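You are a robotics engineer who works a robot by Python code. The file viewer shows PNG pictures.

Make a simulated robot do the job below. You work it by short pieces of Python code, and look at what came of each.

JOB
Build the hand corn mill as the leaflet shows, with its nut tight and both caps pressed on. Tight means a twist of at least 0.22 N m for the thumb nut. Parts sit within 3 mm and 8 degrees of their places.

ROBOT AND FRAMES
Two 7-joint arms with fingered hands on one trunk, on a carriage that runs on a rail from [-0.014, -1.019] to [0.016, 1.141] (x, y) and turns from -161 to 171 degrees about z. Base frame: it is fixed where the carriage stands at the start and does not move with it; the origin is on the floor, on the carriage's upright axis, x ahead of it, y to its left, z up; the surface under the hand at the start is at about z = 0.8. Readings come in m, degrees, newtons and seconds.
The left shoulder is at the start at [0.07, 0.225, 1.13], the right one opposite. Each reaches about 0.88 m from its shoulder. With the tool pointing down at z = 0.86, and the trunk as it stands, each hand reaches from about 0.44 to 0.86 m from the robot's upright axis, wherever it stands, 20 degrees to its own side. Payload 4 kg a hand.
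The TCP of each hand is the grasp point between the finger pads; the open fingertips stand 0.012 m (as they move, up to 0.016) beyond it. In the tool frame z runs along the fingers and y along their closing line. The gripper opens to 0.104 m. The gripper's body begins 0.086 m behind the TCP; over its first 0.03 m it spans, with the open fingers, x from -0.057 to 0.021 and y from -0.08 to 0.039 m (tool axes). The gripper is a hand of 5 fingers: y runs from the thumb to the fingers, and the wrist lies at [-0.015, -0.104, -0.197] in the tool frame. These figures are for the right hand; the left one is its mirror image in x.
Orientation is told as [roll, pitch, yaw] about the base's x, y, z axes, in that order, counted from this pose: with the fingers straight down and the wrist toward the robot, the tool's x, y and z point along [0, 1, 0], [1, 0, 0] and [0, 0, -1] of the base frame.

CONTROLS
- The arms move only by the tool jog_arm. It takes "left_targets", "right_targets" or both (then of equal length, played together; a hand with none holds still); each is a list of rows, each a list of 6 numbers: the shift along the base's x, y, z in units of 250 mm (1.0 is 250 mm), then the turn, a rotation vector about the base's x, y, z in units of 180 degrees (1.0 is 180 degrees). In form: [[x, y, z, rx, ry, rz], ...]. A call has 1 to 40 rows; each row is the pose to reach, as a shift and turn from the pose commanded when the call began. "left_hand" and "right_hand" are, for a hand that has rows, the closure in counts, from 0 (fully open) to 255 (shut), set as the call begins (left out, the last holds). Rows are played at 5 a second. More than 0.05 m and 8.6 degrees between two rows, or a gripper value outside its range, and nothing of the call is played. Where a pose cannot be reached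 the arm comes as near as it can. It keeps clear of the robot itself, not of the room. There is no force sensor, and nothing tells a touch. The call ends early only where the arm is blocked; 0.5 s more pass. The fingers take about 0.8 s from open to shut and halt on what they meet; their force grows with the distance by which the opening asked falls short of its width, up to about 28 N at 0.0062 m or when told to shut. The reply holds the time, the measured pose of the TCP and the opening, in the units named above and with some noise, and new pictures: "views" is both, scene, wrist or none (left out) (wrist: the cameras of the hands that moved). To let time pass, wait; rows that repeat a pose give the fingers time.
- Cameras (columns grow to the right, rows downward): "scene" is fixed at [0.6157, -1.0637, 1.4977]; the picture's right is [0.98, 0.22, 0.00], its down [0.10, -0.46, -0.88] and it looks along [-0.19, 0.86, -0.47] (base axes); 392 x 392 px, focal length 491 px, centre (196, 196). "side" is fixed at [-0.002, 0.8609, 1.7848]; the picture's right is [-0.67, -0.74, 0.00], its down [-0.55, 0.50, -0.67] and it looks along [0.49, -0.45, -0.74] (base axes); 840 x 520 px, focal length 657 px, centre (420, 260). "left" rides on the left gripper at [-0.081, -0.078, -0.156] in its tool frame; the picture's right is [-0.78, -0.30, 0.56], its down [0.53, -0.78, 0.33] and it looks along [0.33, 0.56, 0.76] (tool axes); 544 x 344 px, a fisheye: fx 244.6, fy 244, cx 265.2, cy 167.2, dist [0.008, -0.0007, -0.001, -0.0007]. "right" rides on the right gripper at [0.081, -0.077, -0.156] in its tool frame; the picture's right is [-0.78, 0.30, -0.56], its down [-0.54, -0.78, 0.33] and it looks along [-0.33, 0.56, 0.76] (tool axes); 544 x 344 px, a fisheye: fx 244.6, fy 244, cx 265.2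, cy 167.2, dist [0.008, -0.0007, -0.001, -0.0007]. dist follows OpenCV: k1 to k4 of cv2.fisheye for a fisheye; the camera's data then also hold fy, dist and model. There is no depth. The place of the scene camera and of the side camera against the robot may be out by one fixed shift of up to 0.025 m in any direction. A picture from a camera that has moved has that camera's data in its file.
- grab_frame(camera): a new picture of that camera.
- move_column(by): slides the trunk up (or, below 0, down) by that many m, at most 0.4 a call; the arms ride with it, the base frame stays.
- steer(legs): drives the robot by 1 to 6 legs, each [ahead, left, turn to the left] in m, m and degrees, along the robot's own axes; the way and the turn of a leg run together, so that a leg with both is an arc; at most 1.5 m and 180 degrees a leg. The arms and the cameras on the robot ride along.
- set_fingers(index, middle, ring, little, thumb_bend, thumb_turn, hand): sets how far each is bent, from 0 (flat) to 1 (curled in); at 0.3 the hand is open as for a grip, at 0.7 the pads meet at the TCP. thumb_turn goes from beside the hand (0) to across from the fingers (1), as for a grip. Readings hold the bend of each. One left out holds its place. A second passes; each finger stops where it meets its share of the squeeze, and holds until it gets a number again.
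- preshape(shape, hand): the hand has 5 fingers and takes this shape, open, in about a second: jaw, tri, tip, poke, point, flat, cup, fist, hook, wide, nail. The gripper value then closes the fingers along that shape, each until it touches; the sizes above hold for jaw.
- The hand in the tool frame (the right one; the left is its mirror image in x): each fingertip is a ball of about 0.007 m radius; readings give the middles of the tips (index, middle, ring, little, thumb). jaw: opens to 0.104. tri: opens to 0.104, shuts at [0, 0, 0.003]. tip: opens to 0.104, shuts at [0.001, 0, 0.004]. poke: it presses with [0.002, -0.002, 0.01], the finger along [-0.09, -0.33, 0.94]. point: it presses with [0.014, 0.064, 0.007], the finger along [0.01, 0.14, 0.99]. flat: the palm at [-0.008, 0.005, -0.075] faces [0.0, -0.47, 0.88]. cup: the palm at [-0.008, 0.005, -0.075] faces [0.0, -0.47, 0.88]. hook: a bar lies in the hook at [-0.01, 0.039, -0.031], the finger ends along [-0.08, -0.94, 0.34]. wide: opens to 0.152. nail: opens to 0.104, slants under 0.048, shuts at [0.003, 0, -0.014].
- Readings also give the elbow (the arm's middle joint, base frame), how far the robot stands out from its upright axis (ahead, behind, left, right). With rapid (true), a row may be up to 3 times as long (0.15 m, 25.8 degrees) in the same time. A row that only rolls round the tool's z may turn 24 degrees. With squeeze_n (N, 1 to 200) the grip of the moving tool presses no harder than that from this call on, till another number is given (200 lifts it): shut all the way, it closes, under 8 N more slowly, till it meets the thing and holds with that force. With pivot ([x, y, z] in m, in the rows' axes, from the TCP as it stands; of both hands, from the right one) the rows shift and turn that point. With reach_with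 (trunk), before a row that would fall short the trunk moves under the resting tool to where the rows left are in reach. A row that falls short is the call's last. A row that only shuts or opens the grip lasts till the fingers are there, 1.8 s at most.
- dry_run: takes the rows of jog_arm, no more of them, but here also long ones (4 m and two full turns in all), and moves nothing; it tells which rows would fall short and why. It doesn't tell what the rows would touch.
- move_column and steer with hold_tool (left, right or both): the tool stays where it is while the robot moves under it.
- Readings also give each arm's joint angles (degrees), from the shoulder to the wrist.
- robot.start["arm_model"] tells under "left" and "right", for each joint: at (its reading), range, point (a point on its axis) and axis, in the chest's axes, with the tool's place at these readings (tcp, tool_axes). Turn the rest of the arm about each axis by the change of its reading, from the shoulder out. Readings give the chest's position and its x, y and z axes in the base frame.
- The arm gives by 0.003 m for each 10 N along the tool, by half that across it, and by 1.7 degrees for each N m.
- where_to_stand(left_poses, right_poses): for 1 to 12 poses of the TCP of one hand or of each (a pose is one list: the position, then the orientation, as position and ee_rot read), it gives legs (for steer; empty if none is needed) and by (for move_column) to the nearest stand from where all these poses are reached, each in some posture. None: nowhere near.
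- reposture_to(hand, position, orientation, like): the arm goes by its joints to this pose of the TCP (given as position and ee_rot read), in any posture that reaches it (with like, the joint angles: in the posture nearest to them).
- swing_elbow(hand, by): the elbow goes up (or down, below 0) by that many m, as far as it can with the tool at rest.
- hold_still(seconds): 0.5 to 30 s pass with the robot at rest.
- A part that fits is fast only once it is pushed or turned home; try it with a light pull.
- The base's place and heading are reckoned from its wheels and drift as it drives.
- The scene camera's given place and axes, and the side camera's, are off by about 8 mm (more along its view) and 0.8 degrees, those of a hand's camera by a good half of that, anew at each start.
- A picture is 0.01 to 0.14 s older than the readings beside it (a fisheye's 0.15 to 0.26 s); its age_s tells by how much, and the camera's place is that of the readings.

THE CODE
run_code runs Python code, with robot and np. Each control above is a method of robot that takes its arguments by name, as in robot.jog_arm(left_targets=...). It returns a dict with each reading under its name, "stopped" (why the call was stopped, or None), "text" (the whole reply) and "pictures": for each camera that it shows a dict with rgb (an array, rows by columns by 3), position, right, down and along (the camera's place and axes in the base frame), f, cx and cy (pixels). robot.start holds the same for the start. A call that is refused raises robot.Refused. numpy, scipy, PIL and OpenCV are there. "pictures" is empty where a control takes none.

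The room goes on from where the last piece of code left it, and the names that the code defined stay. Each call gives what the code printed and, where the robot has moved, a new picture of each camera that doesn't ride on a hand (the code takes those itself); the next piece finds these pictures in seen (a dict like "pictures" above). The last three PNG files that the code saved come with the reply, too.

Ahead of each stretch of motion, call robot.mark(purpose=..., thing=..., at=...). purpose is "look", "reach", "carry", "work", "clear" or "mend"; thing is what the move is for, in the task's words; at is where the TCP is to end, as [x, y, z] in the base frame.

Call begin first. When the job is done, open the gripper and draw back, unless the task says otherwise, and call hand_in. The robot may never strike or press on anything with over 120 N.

Request:
begin()

```text
The code runs in /workdir/runs/start0.
time: 0.0
left_position: [0.5254, 0.338, 1.1571]
left_ee_rot: [0.0, -0.1, 0.0]
left_opening: 0.1039
left_shape: jaw
left_bend: [0.3, 0.3, 0.3, 0.3, 0.3, 0.97]
left_fingertips: [[-0.0061, 0.0582, 0.0031], [0.012, 0.059, 0.0043], [0.0278, 0.0599, -0.0001], [0.0426, 0.0563, -0.0191], [0.0002, -0.0593, 0.0027]]
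left_joint angles: [76.0, 51.1, -25.1, 104.4, 64.2, -115.2, 30.0]
left_elbow: [0.289, 0.4862, 1.0903]
right_position: [0.6073, -0.1155, 1.1242]
right_ee_rot: [0.0, 0.0, -0.1]
right_opening: 0.1036
right_shape: jaw
right_bend: [0.3, 0.3, 0.3, 0.3, 0.3, 0.97]
right_fingertips: [[0.0051, 0.0586, 0.0029], [-0.0115, 0.059, 0.0043], [-0.028, 0.0583, 0.0002], [-0.0433, 0.0572, -0.0192], [0.0001, -0.059, 0.0017]]
right_joint angles: [98.0, 31.1, -67.7, 93.5, -114.3, 97.2, -124.0]
right_elbow: [0.369, -0.3846, 1.1801]
trunk travel left (down, up): [-0.625, 0.315]
robot x, y, heading: [0.0029, 0.0001, -0.1]
stands out: [0.682, 0.228, 1.362, 1.241]
chest position: [-0.0001, 0.0003, 1.1296]
chest axes: [[1.0, 0.0, 0.0], [0.0, 1.0, 0.0], [0.0, 0.0, 1.0]]
at 0 s; pictures: scene, side
```

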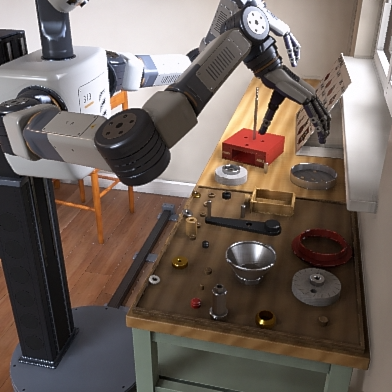

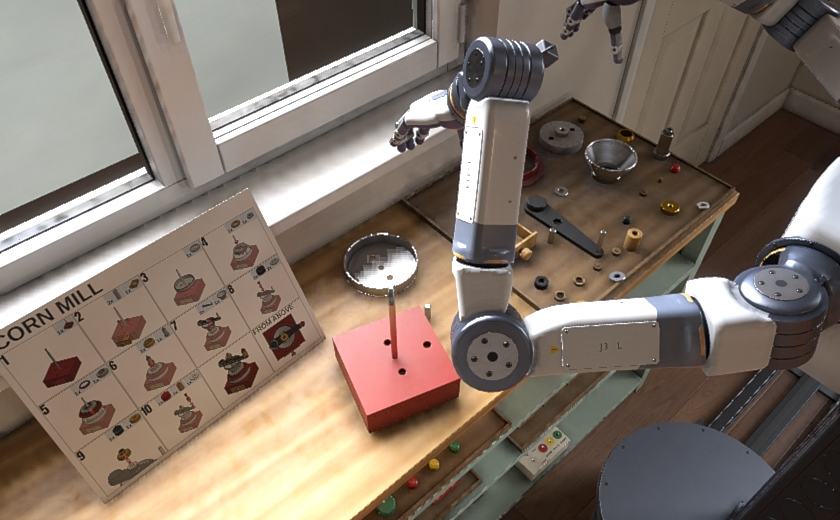

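```python
import numpy as np, cv2, os
from PIL import Image
print(robot.start.keys())
print(robot.start['arm_model'])
P={}
for c in ['scene','side','left','right']:
    r=robot.grab_frame(camera=c)
    print(c, r.keys())
    p=r['pictures'][c]
    print({k:v for k,v in p.items() if k!='rgb'})
    P[c]=p
Image.fromarray(P['left']['rgb']).resize((1088,688),Image.LANCZOS).save('l.png')
Image.fromarray(P['right']['rgb']).resize((1088,688),Image.LANCZOS).save('r.png')
Image.fromarray(P['side']['rgb'][170:520,0:350]).resize((1400,1400),Image.LANCZOS).save('s.png')
```

```text
dict_keys(['stopped', 'text', 'time', 'left_position', 'left_ee_rot', 'left_opening', 'left_shape', 'left_bend', 'left_fingertips', 'left_joint angles', 'left_elbow', 'right_position', 'right_ee_rot', 'right_opening', 'right_shape', 'right_bend', 'right_fingertips', 'right_joint angles', 'right_elbow', 'trunk travel left (down, up)', 'robot x, y, heading', 'stands out', 'chest position', 'chest axes', 'pictures', 'arm_model'])
{'left': {'at': [75.98, 51.11, -25.07, 104.45, 64.17, -115.17, 29.95], 'range': [[-66.0, 170.0], [-23.0, 147.0], [-147.0, 147.0], [2.0, 144.0], [-164.0, 164.0], [-115.0, 115.0], [-172.0, 172.0]], 'point': [[0.07, 0.155, 0.0], [0.07, 0.225, 0.0], [0.1321, 0.3044, -0.0155], [0.2879, 0.4843, -0.0357], [0.3403, 0.4518, 0.0484], [0.4209, 0.3535, 0.225], [0.454, 0.3535, 0.1811]], 'axis': [[0.0, -1.0, 0.0], [0.2423, 0.0, 0.9702], [-0.6091, -0.7783, 0.1521], [0.5814, -0.5687, -0.5819], [-0.3704, 0.4518, -0.8116], [-0.3988, -0.8665, -0.3004], [-0.6018, 0.0001, 0.7987]], 'slides': [False, False, False, False, False, False, False], 'tcp': [0.5253, 0.3385, 0.0278], 'tool_axes': [[0.0, 1.0, -0.0001], [1.0, 0.0, -0.0001], [-0.0001, -0.0001, -1.0]]}, 'right': {'at': [98.04, 31.05, -67.72, 93.48,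 -114.27, 97.21, -124.01], 'range': [[-66.0, 170.0], [-23.0, 147.0], [-147.0, 147.0], [2.0, 144.0], [-164.0, 164.0], [-115.0, 115.0], [-172.0, 172.0]], 'point': [[0.07, -0.155, 0.0], [0.07, -0.225, 0.0], [0.1565, -0.2776, 0.0122], [0.3668, -0.3845, 0.0496], [0.4218, -0.3096, 0.097], [0.5018, -0.1306, 0.1914], [0.5349, -0.1306, 0.1475]], 'axis': [[0.0, -1.0, 0.0], [0.1399, 0.0, -0.9902], [0.8483, -0.5158, 0.1199], [-0.3231, -0.3248, 0.8889], [0.3674, 0.8226, 0.4341], [-0.6623, 0.559, -0.4988], [0.6018, 0.0002, -0.7987]], 'slides': [False, False, False, False, False, False, False], 'tcp': [0.6062, -0.1156, -0.0058], 'tool_axes': [[-0.0004, 1.0, 0.0], [1.0, 0.0004, -0.0001], [-0.0001, 0.0, -1.0]]}}
scene dict_keys(['stopped', 'text', 'taken', 'pictures'])
{'position': array([ 0.6157, -1.0637,  1.4977]), 'right': array([0.9754, 0.2203, 0.    ]), 'down': array([ 0.1045, -0.4629, -0.8802]), 'along': array([-0.1939,  0.8586, -0.4746]), 'f': 490.9, 'cx': 196.0, 'cy': 196.0, 'age_s': 0.036}
side dict_keys(['stopped', 'text', 'taken', 'pictures'])
{'position': array([-0.002 ,  0.8609,  1.7848]), 'right': array([-0.6738, -0.7389,  0.    ]), 'down': array([-0.5502,  0.5017, -0.6675]), 'along': array([ 0.4932, -0.4498, -0.7446]), 'f': 657.4, 'cx': 420.0, 'cy': 260.0, 'age_s': 0.041}
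left dict_keys(['stopped', 'text', 'taken', 'pictures'])
{'position': array([0.4483, 0.2569, 1.3131]), 'right': array([-0.2955, -0.7761, -0.5571]), 'down': array([-0.7769,  0.5346, -0.3327]), 'along': array([ 0.5561,  0.3344, -0.7608]), 'f': 244.6, 'cx': 265.2, 'cy': 167.2, 'fy': 244.0, 'dist': array([ 0.008 , -0.0007, -0.001 , -0.0007]), 'model': 'fisheye', 'age_s': 0.232}
right dict_keys(['stopped', 'text', 'taken', 'pictures'])
{'position': array([ 0.528 , -0.0348,  1.2801]), 'right': array([ 0.2969, -0.7761,  0.5563]), 'down': array([-0.7766, -0.5353, -0.3324]), 'along': array([ 0.5557, -0.3334, -0.7616]), 'f': 244.6, 'cx': 265.2, 'cy': 167.2, 'fy': 244.0, 'dist': array([ 0.008 , -0.0007, -0.001 , -0.0007]), 'model': 'fisheye', 'age_s': 0.236}
at 0 s; pictures: l.png, r.png, s.png
```

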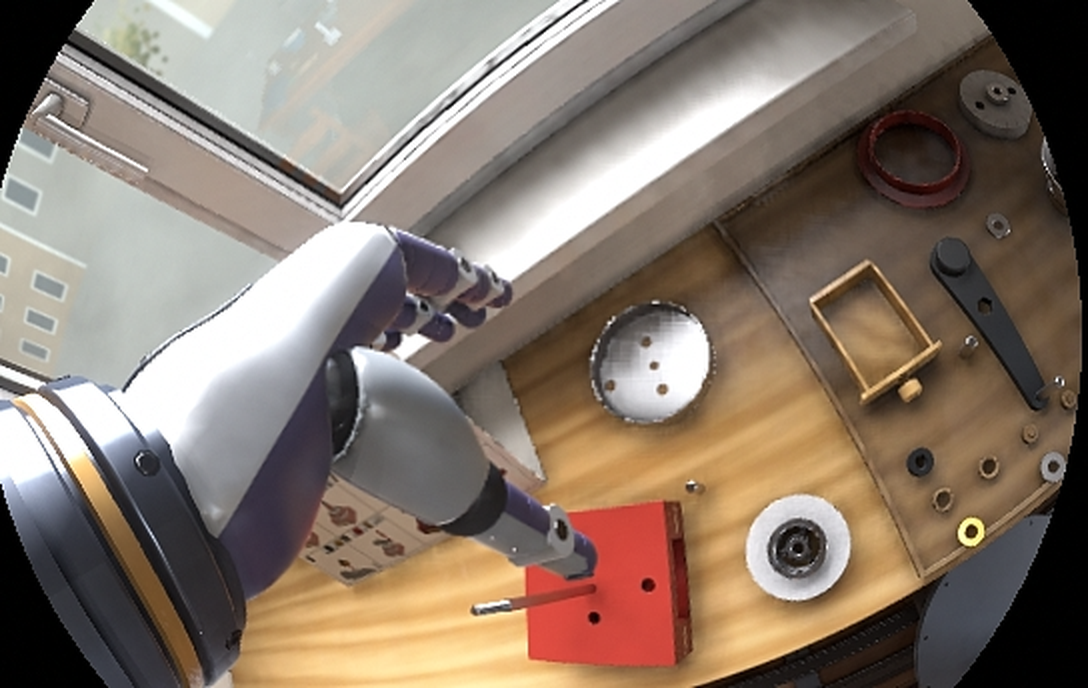

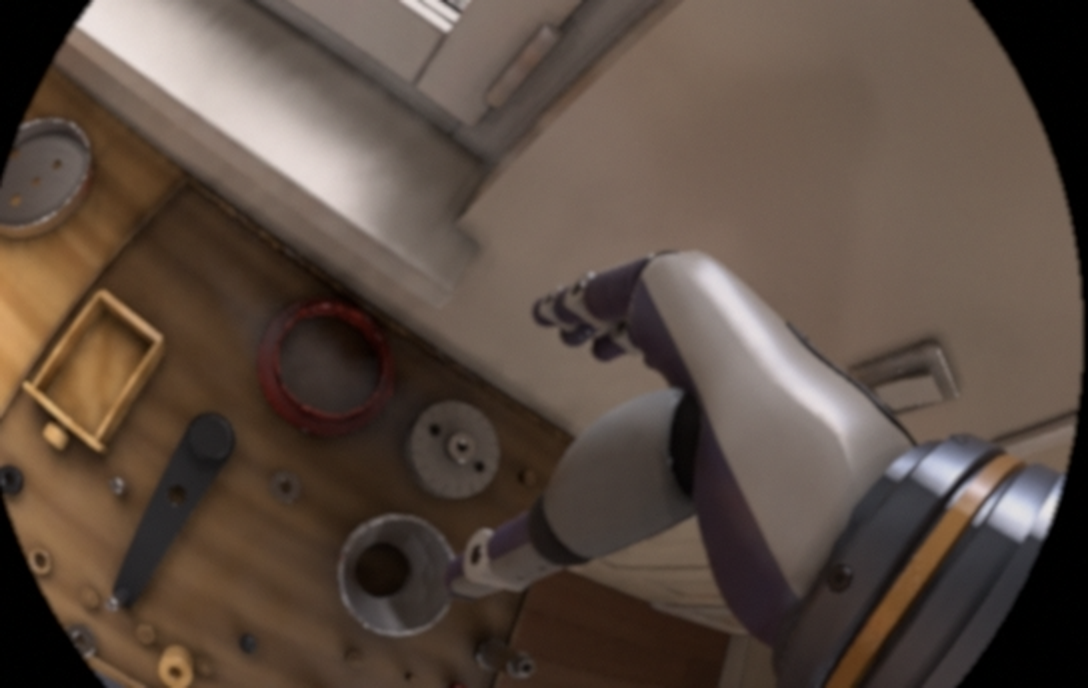

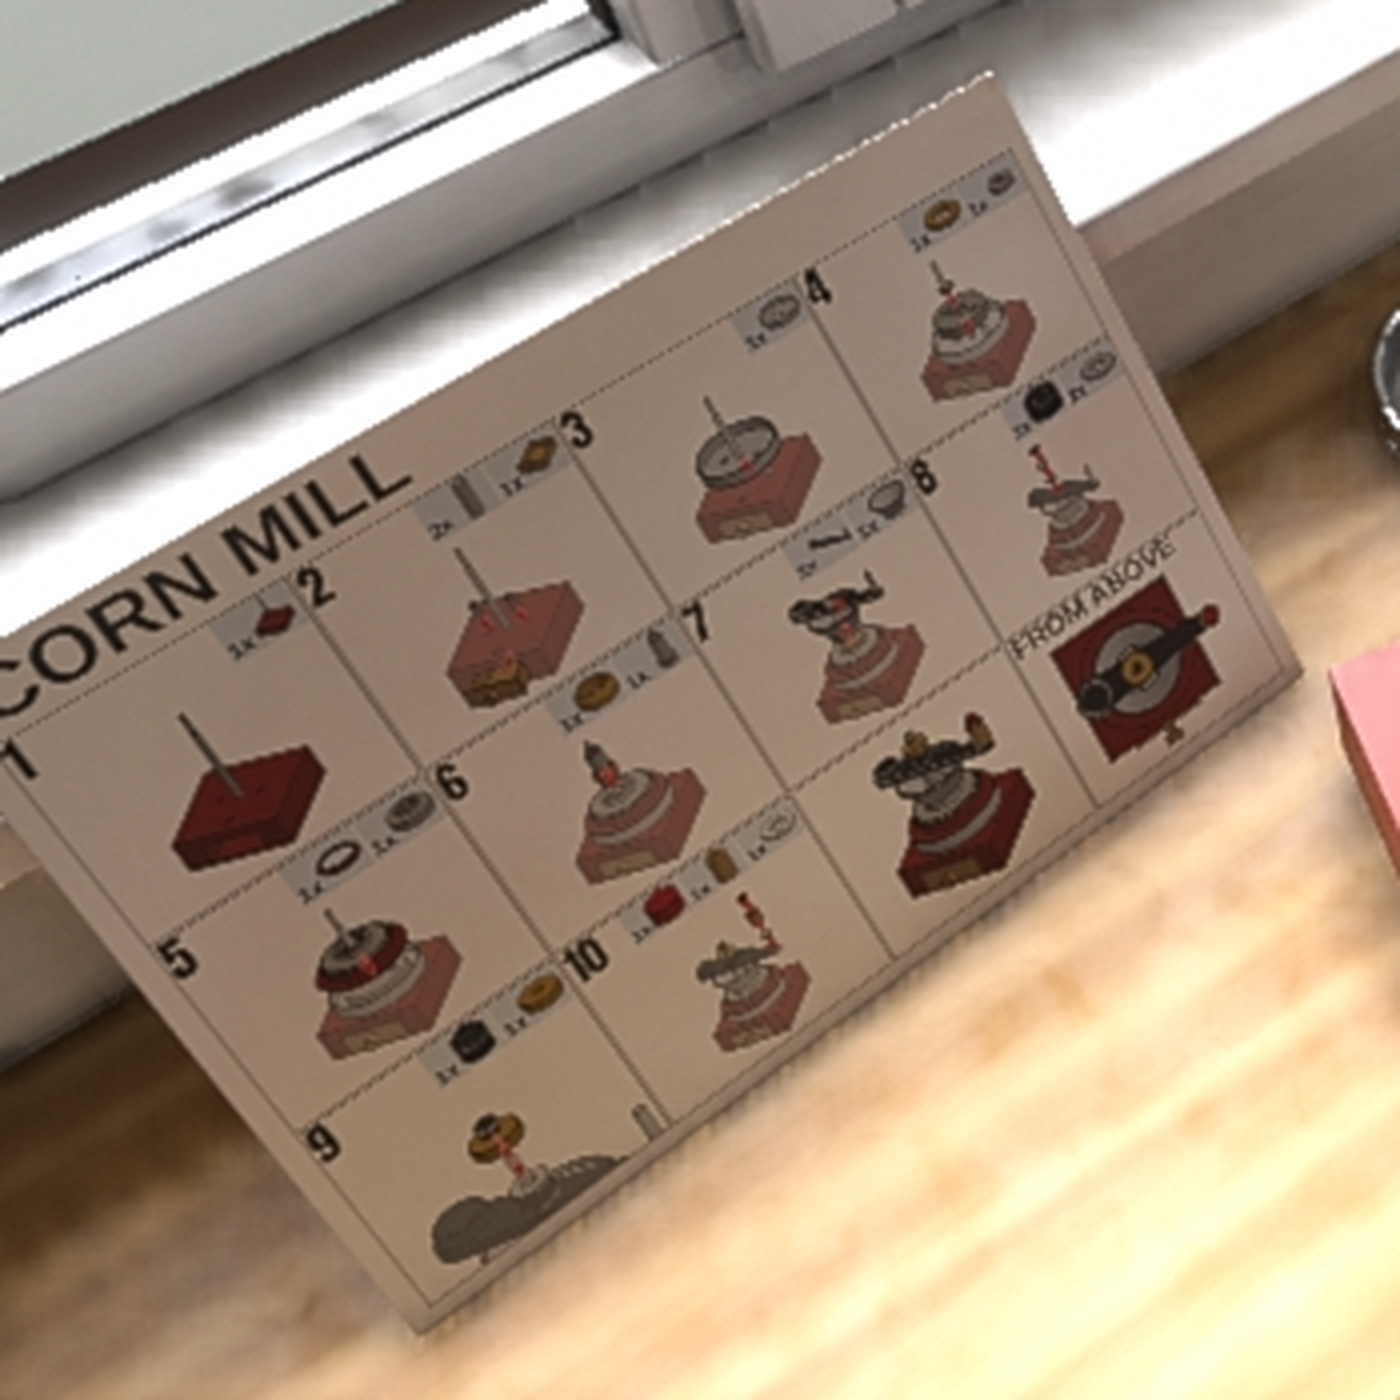

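```python
import time
def avg(c,n=8):
    acc=None
    for i in range(n):
        p=robot.grab_frame(camera=c)['pictures'][c]
        acc=p['rgb'].astype(np.float32) if acc is None else acc+p['rgb']
    q=dict(p); q['rgb']=acc/n
    return q
t=time.time()
A0={c:avg(c,12) for c in ['scene','side','left','right']}
print(time.time()-t)
def save(a,name,box=None,s=1,g=1.0):
    a=np.clip(a,0,255)
    if box is not None: a=a[box[1]:box[3],box[0]:box[2]]
    a=255*(a/255.)**g
    if s!=1: a=cv2.resize(a.astype(np.float32),None,fx=s,fy=s,interpolation=cv2.INTER_CUBIC)
    Image.fromarray(np.clip(a,0,255).astype(np.uint8)).save(name)
src=np.float32([[248,188],[325,339],[105,503],[-30,345]])
# rough
dst=np.float32([[1560,20],[1560,1180],[20,1180],[20,20]])
H=cv2.getPerspectiveTransform(src,dst)
w=cv2.warpPerspective(A0['side']['rgb'],H,(1580,1200),flags=cv2.INTER_CUBIC)
save(w*1.4,'leaf.png')
save(A0['side']['rgb'],'tray.png',(480,90,750,320),5,0.75)
save(A0['scene']['rgb'],'sc.png',(120,80,380,350),5,0.75)
```

```text
16.2757248878479
at 0 s; pictures: leaf.png, tray.png, sc.png
```

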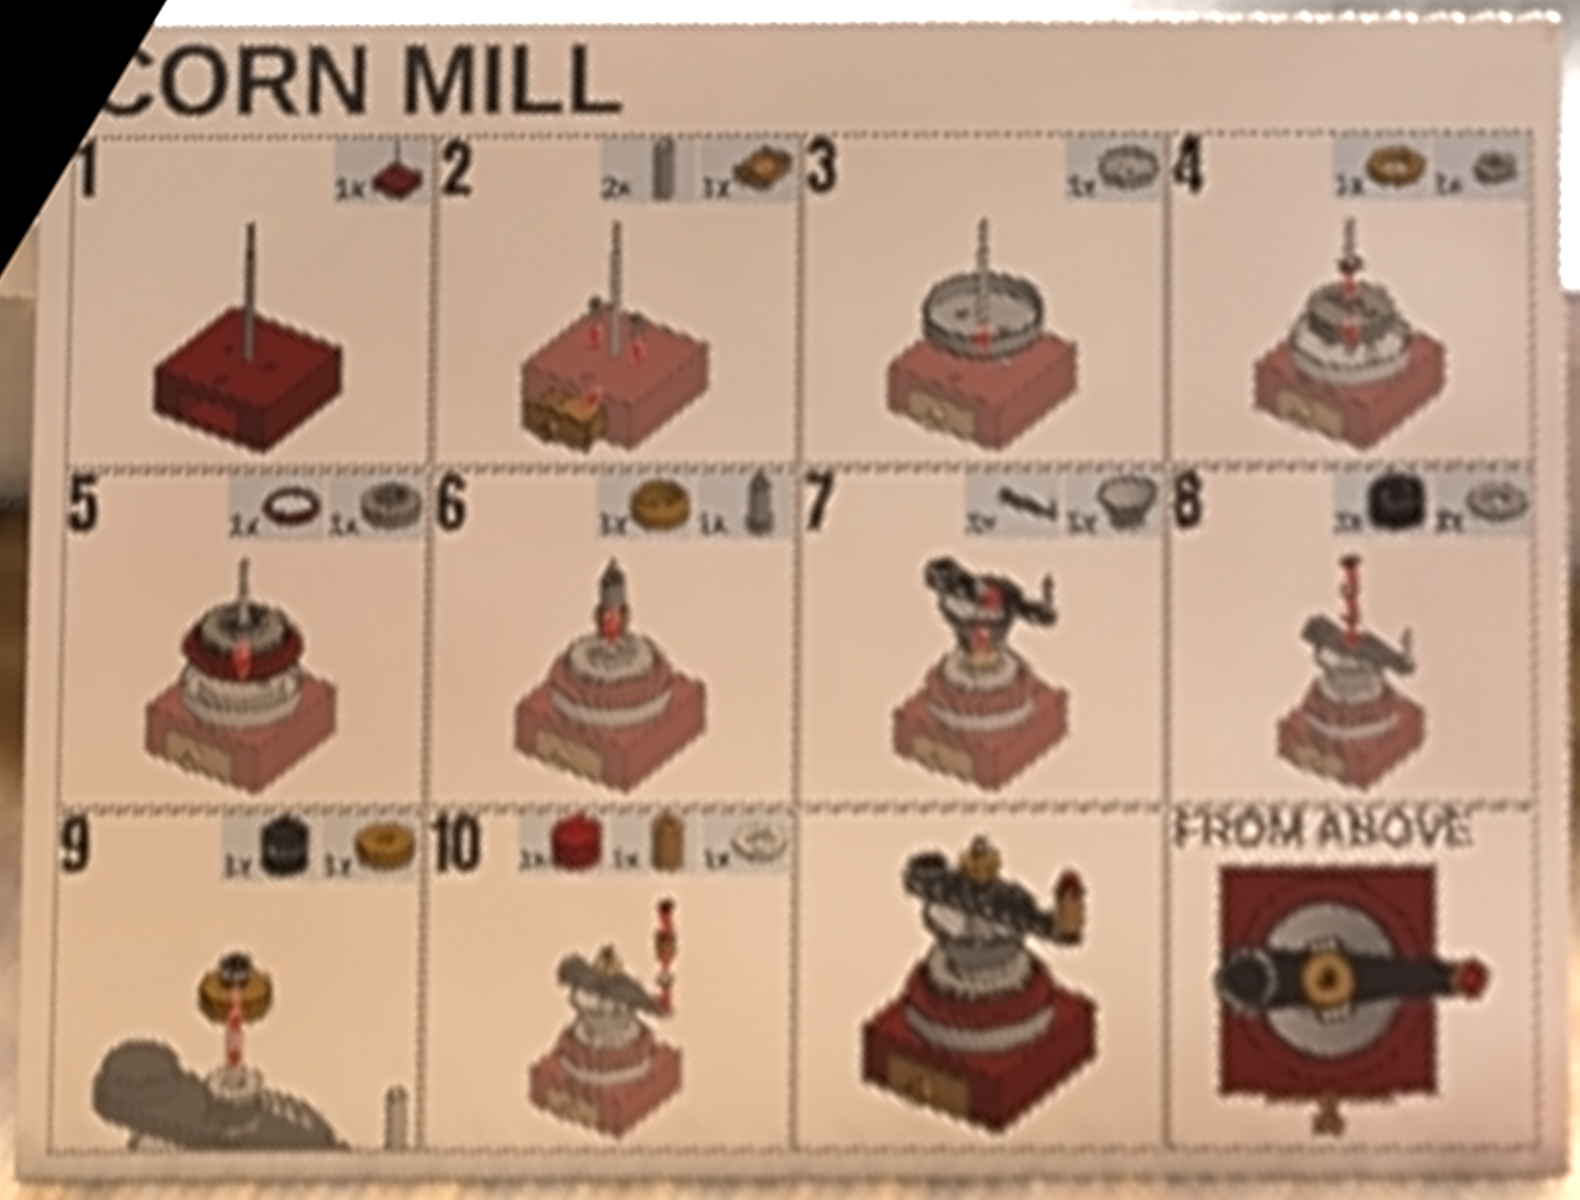

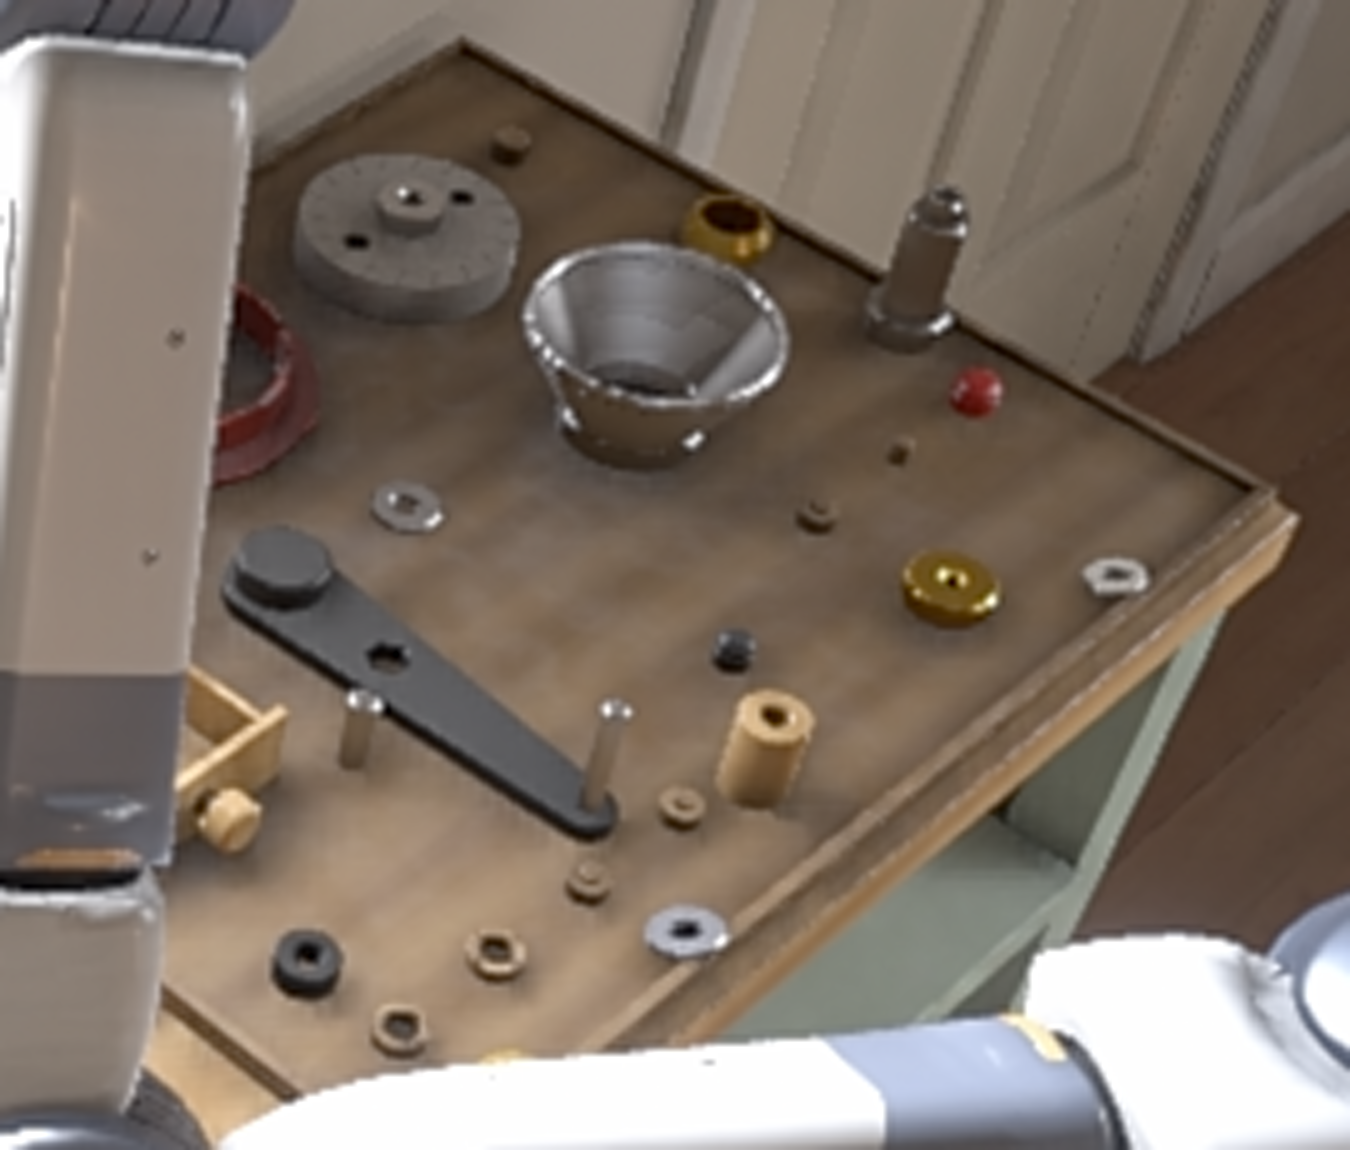

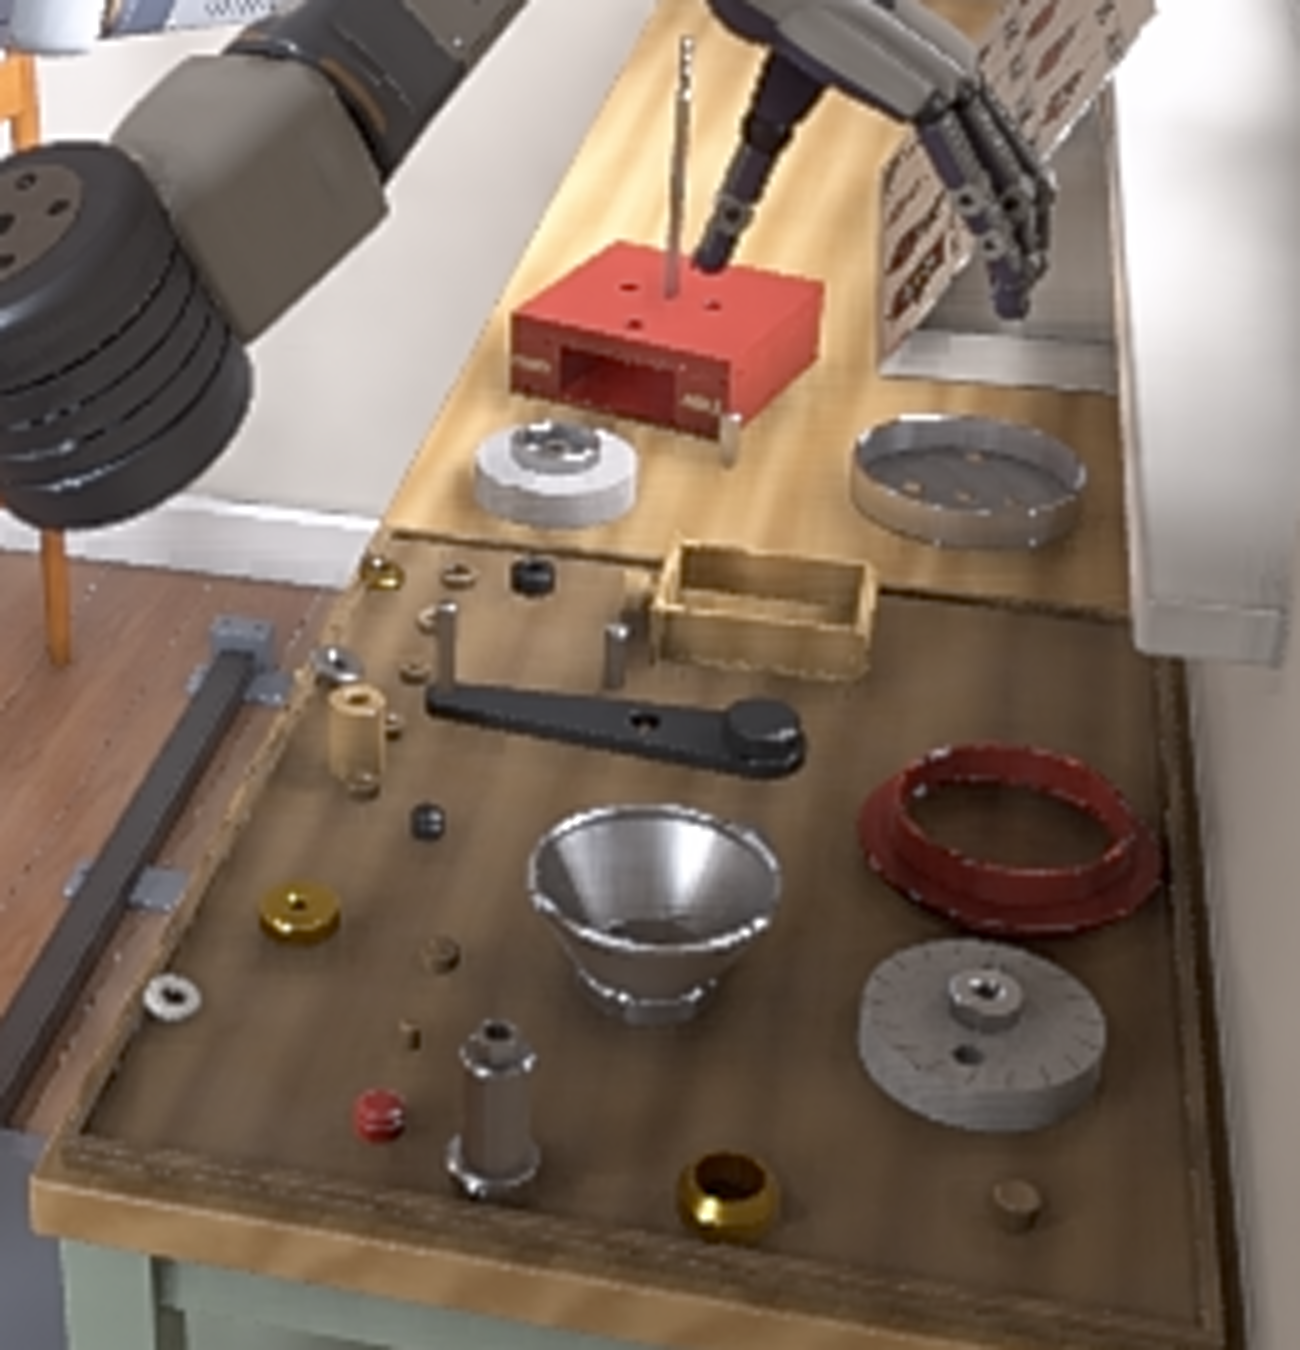

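```python
from scipy.spatial.transform import Rotation as Rot
from scipy.optimize import least_squares
np.set_printoptions(precision=4,suppress=True,linewidth=160)
def camR(p):
    M=np.array([p['right'],p['down'],p['along']],float).T
    U,S,Vt=np.linalg.svd(M); return U@Vt
def proj(p,X):
    X=np.atleast_2d(np.array(X,float)); c=(X-np.array(p['position']))@camR(p)
    if p.get('model')=='fisheye':
        r=np.hypot(c[:,0],c[:,1])+1e-12; th=np.arctan2(r,c[:,2]); k=p['dist']
        td=th*(1+k[0]*th**2+k[1]*th**4+k[2]*th**6+k[3]*th**8)
        return np.stack([p['cx']+p['f']*td*c[:,0]/r,p['cy']+p['fy']*td*c[:,1]/r],1)
    return np.stack([p['cx']+p['f']*c[:,0]/c[:,2],p['cy']+p['f']*c[:,1]/c[:,2]],1)
def ray(p,uv):
    u,v=uv
    if p.get('model')=='fisheye':
        x=(u-p['cx'])/p['f']; y=(v-p['cy'])/p['fy']; td=np.hypot(x,y)+1e-12; th=td; k=p['dist']
        for i in range(10): th=td/(1+k[0]*th**2+k[1]*th**4+k[2]*th**6+k[3]*th**8)
        d=np.array([np.sin(th)*x/td,np.sin(th)*y/td,np.cos(th)])
    else:
        d=np.array([(u-p['cx'])/p['f'],(v-p['cy'])/p['f'],1]); d/=np.linalg.norm(d)
    return camR(p)@d
def atz(p,uv,z):
    d=ray(p,uv); o=np.array(p['position']); return o+d*(z-o[2])/d[2]
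def tri(obs):
    Am=np.zeros((3,3)); b=np.zeros(3)
    for p,uv in obs:
        d=ray(p,uv); M=np.eye(3)-np.outer(d,d); Am+=M; b+=M@np.array(p['position'])
    X=np.linalg.solve(Am,b)
    return X,[np.linalg.norm(np.cross(X-p['position'],ray(p,uv))) for p,uv in obs]
def ortho(p,x0,x1,y0,y1,z,res=0.0005):
    # top view: picture up = +x, left = +y
    xs=np.arange(x1,x0,-res); ys=np.arange(y1,y0,-res)
    Xg,Yg=np.meshgrid(xs,ys,indexing='ij')
    uv=proj(p,np.stack([Xg.ravel(),Yg.ravel(),np.full(Xg.size,z)],1)).astype(np.float32).reshape(Xg.shape+(2,))
    return cv2.remap(np.array(p['rgb'],np.float32),uv[...,0],uv[...,1],cv2.INTER_CUBIC)
L,Rr,Sd,Sc=A0['left'],A0['right'],A0['side'],A0['scene']
sd=lambda x,y:(480+(x+.5)/5-.5,90+(y+.5)/5-.5)
sc=lambda x,y:(120+(x+.5)/5-.5,80+(y+.5)/5-.5)
h2=lambda x,y:((x+.5)/2-.5,(y+.5)/2-.5)
pts={'crankhole':[(L,h2(985,305)),(Rr,h2(177,493)),(Sd,sd(388,657)),(Sc,sc(645,720))],
'bedtop':[(L,h2(1000,92)),(Rr,h2(463,447)),(Sd,sd(411,197)),(Sc,sc(986,990))],
'spacer':[(L,h2(920,461)),(Rr,h2(8,480)),(Sd,sd(308,953)),(Sc,sc(533,568))],
'washerA':[(L,h2(998,225)),(Rr,h2(286,486)),(Sd,sd(407,503))],
'dowel2top':[(L,h2(971,342)),(Rr,h2(117,486)),(Sd,sd(365,702)),(Sc,sc(617,630))],
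'rodtop':[(L,h2(474,610)),(Sd,(391.5,288)),(Sc,sc(687,38))],
'rodbase':[(L,h2(592,590)),(Sd,(394.5,357)),(Sc,sc(670,295))],
}
for k,o in pts.items():
    print(k,'all',*tri(o))
    if o[1][0] is Rr: print('   hands',*tri(o[:2]))
    if o[-1][0] is Sc: print('   fixed',*tri(o[-2:]))
save(ortho(L,0.25,0.85,-0.35,0.45,0.8),'ol.png',g=0.8)
save(ortho(Rr,0.25,0.85,-0.6,0.2,0.8),'or.png',g=0.7)
```

```text
crankhole all [0.5161 0.0147 0.8392] [np.float64(0.007933201432634573), np.float64(0.0006322675309924258), np.float64(0.0036290733864792982), np.float64(0.005643894552944824)]
   hands [0.5199 0.0164 0.8379] [np.float64(0.003703058913313889), np.float64(0.003703058913313919)]
   fixed [0.5124 0.0117 0.8402] [np.float64(0.0016626212705284343), np.float64(0.0016626212705284234)]
bedtop all [ 0.6833 -0.1993  0.8603] [np.float64(0.004525588389610204), np.float64(0.005856325220171224), np.float64(0.007850036143449323), np.float64(0.004315171008441799)]
   hands [ 0.681  -0.192   0.8647] [np.float64(0.0033259925005288426), np.float64(0.0033259925005302434)]
   fixed [ 0.6836 -0.207   0.8632] [np.float64(0.003243157851214531), np.float64(0.003243157851214611)]
spacer all [0.4345 0.1577 0.8404] [np.float64(0.009074253000482004), np.float64(0.0022857395672405815), np.float64(0.0022365334491224616), np.float64(0.006842092961127974)]
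   hands [0.4384 0.1586 0.8354] [np.float64(0.004746677474731529), np.float64(0.004746677474731101)]
   fixed [0.4297 0.1581 0.8426] [np.float64(0.0018428935684713316), np.float64(0.0018428935684714428)]
washerA all [ 0.573  -0.0644  0.8372] [np.float64(0.006950714239149552), np.float64(0.0020672795343221464), np.float64(0.005167559957057396)]
   hands [ 0.5756 -0.0644  0.8309] [np.float64(0.0041183934226349025), np.float64(0.00411839342263575)]
dowel2top all [0.4939 0.0604 0.8622] [np.float64(0.008557852014925591), np.float64(0.0017870254741041607), np.float64(0.003133385555710364), np.float64(0.005352951305189525)]
   hands [0.4977 0.0611 0.8565] [np.float64(0.00438855697364222), np.float64(0.004388556973642312)]
   fixed [0.4898 0.0592 0.8639] [np.float64(0.0011928078405578537), np.float64(0.0011928078405580244)]
rodtop all [0.4711 0.4835 1.0559] [np.float64(0.007762093635110846), np.float64(0.003587030606523687), np.float64(0.006929489326304221)]
   fixed [0.4657 0.4888 1.0591] [np.float64(0.0006333956431534649), np.float64(0.0006333956431536302)]
rodbase all [0.4697 0.4856 0.8811] [np.float64(0.0073127592273609775), np.float64(0.00323551300685183), np.float64(0.006099538295114337)]
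   fixed [0.4652 0.4896 0.8832] [np.float64(0.0012880766660521034), np.float64(0.0012880766660521262)]
at 0 s; pictures: ol.png, or.png
```

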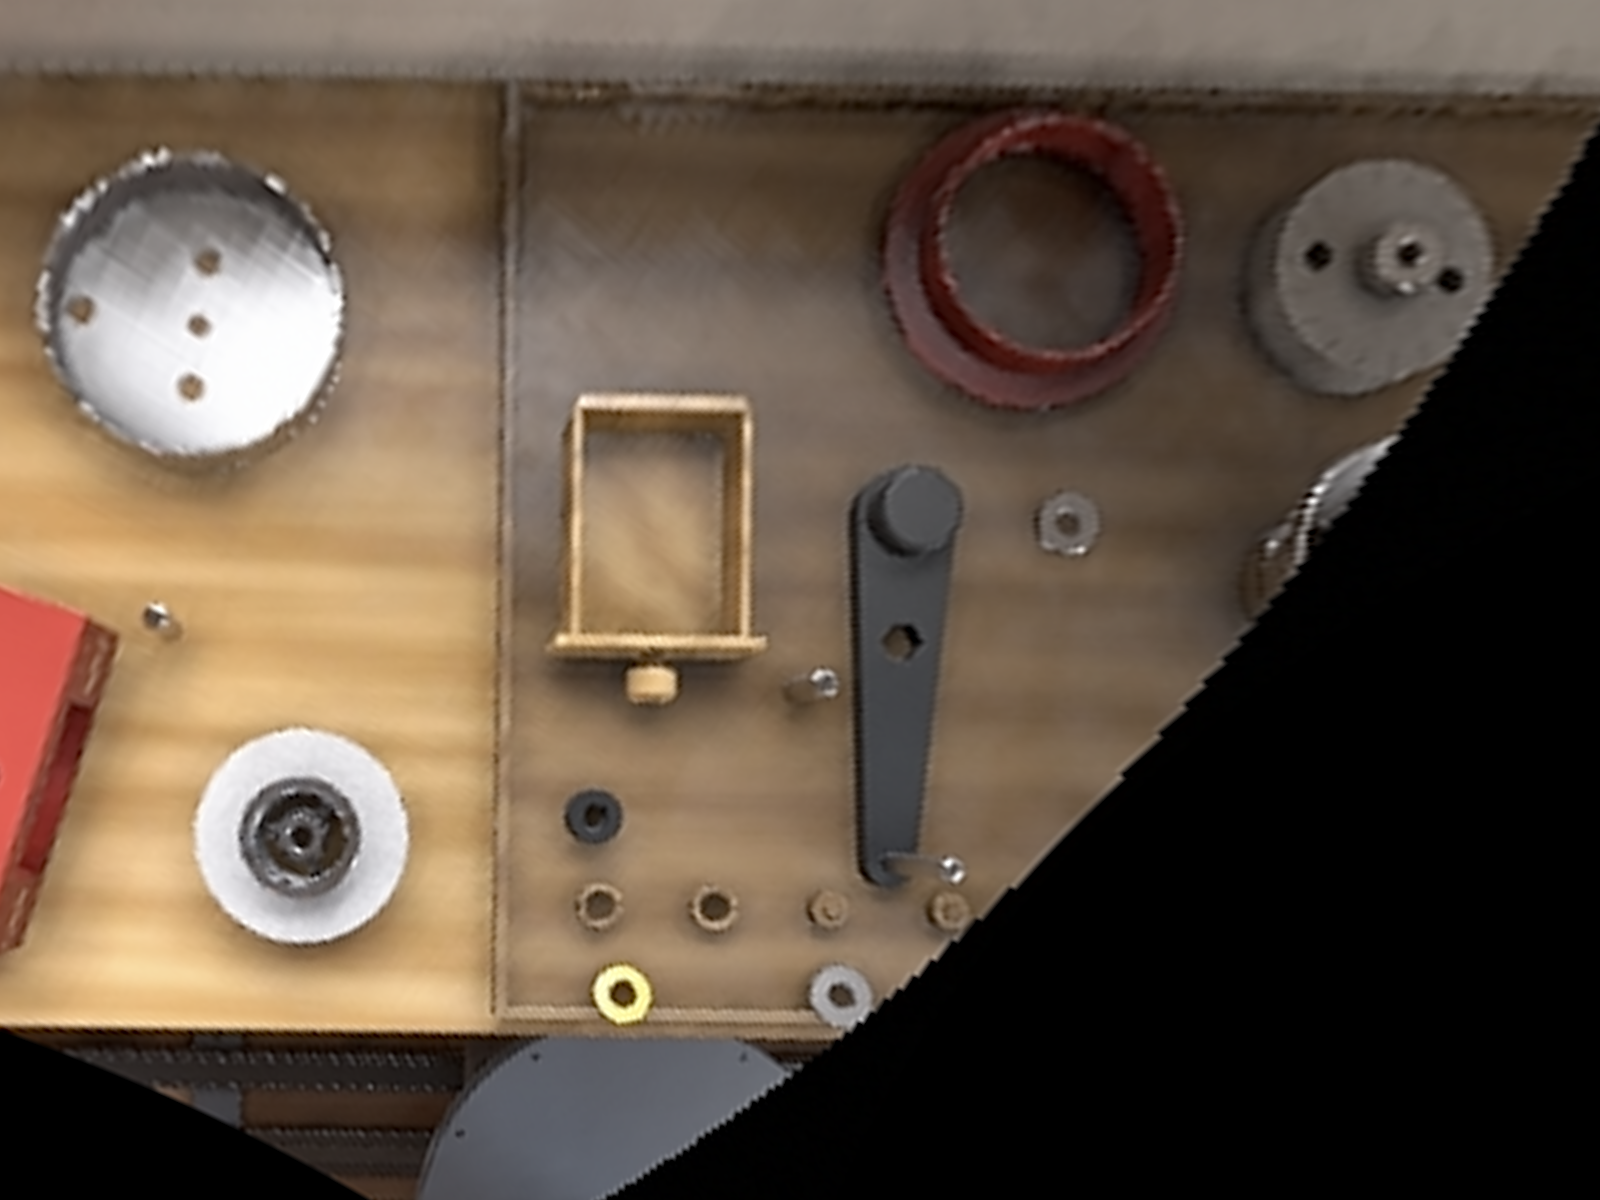

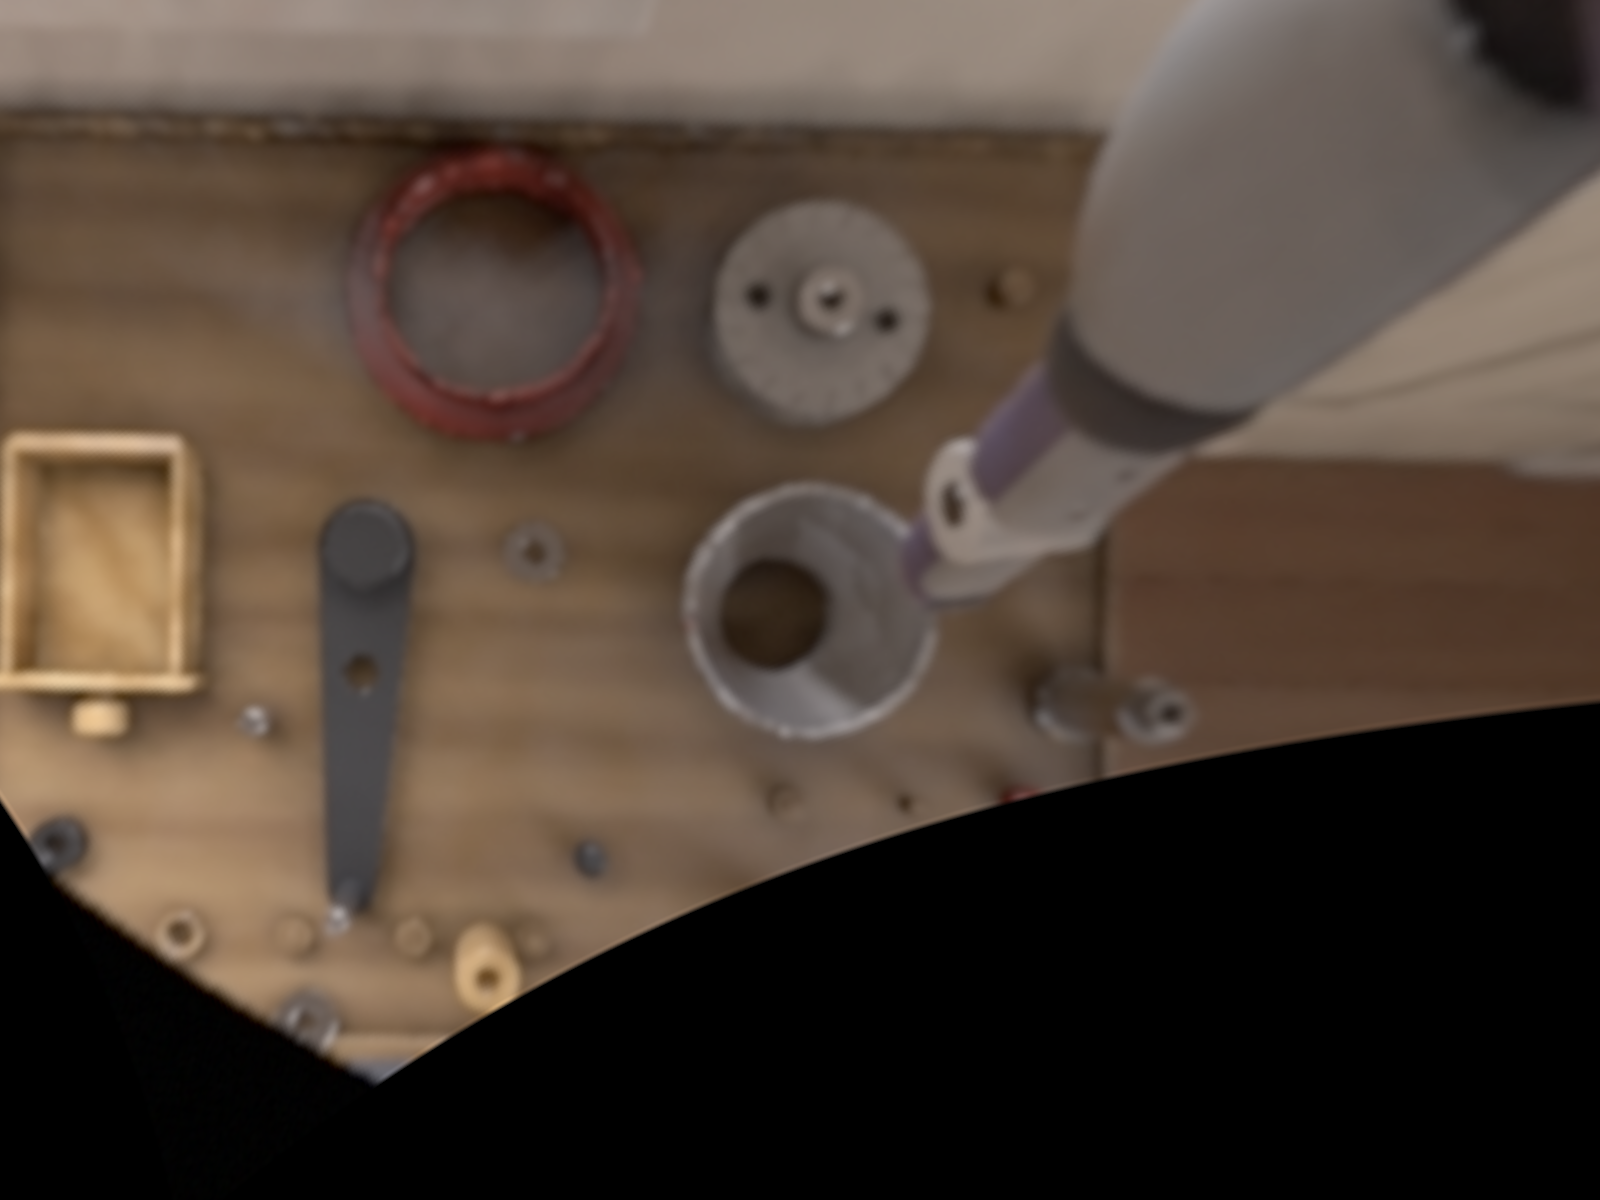

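```python
save(Sc['rgb'],'a.png',(200,30,370,200),8,0.8)
save(Sd['rgb'],'b.png',(310,220,480,440),6,0.8)
save(L['rgb'],'c.png',(220,130,440,344),6,0.8)
print(atz(Sd,(325,339),0.822),atz(Sd,(105,503),0.822))
```

```text
[0.6102 0.5309 0.822 ] [0.5931 0.948  0.822 ]
at 0 s; pictures: a.png, b.png, c.png
```

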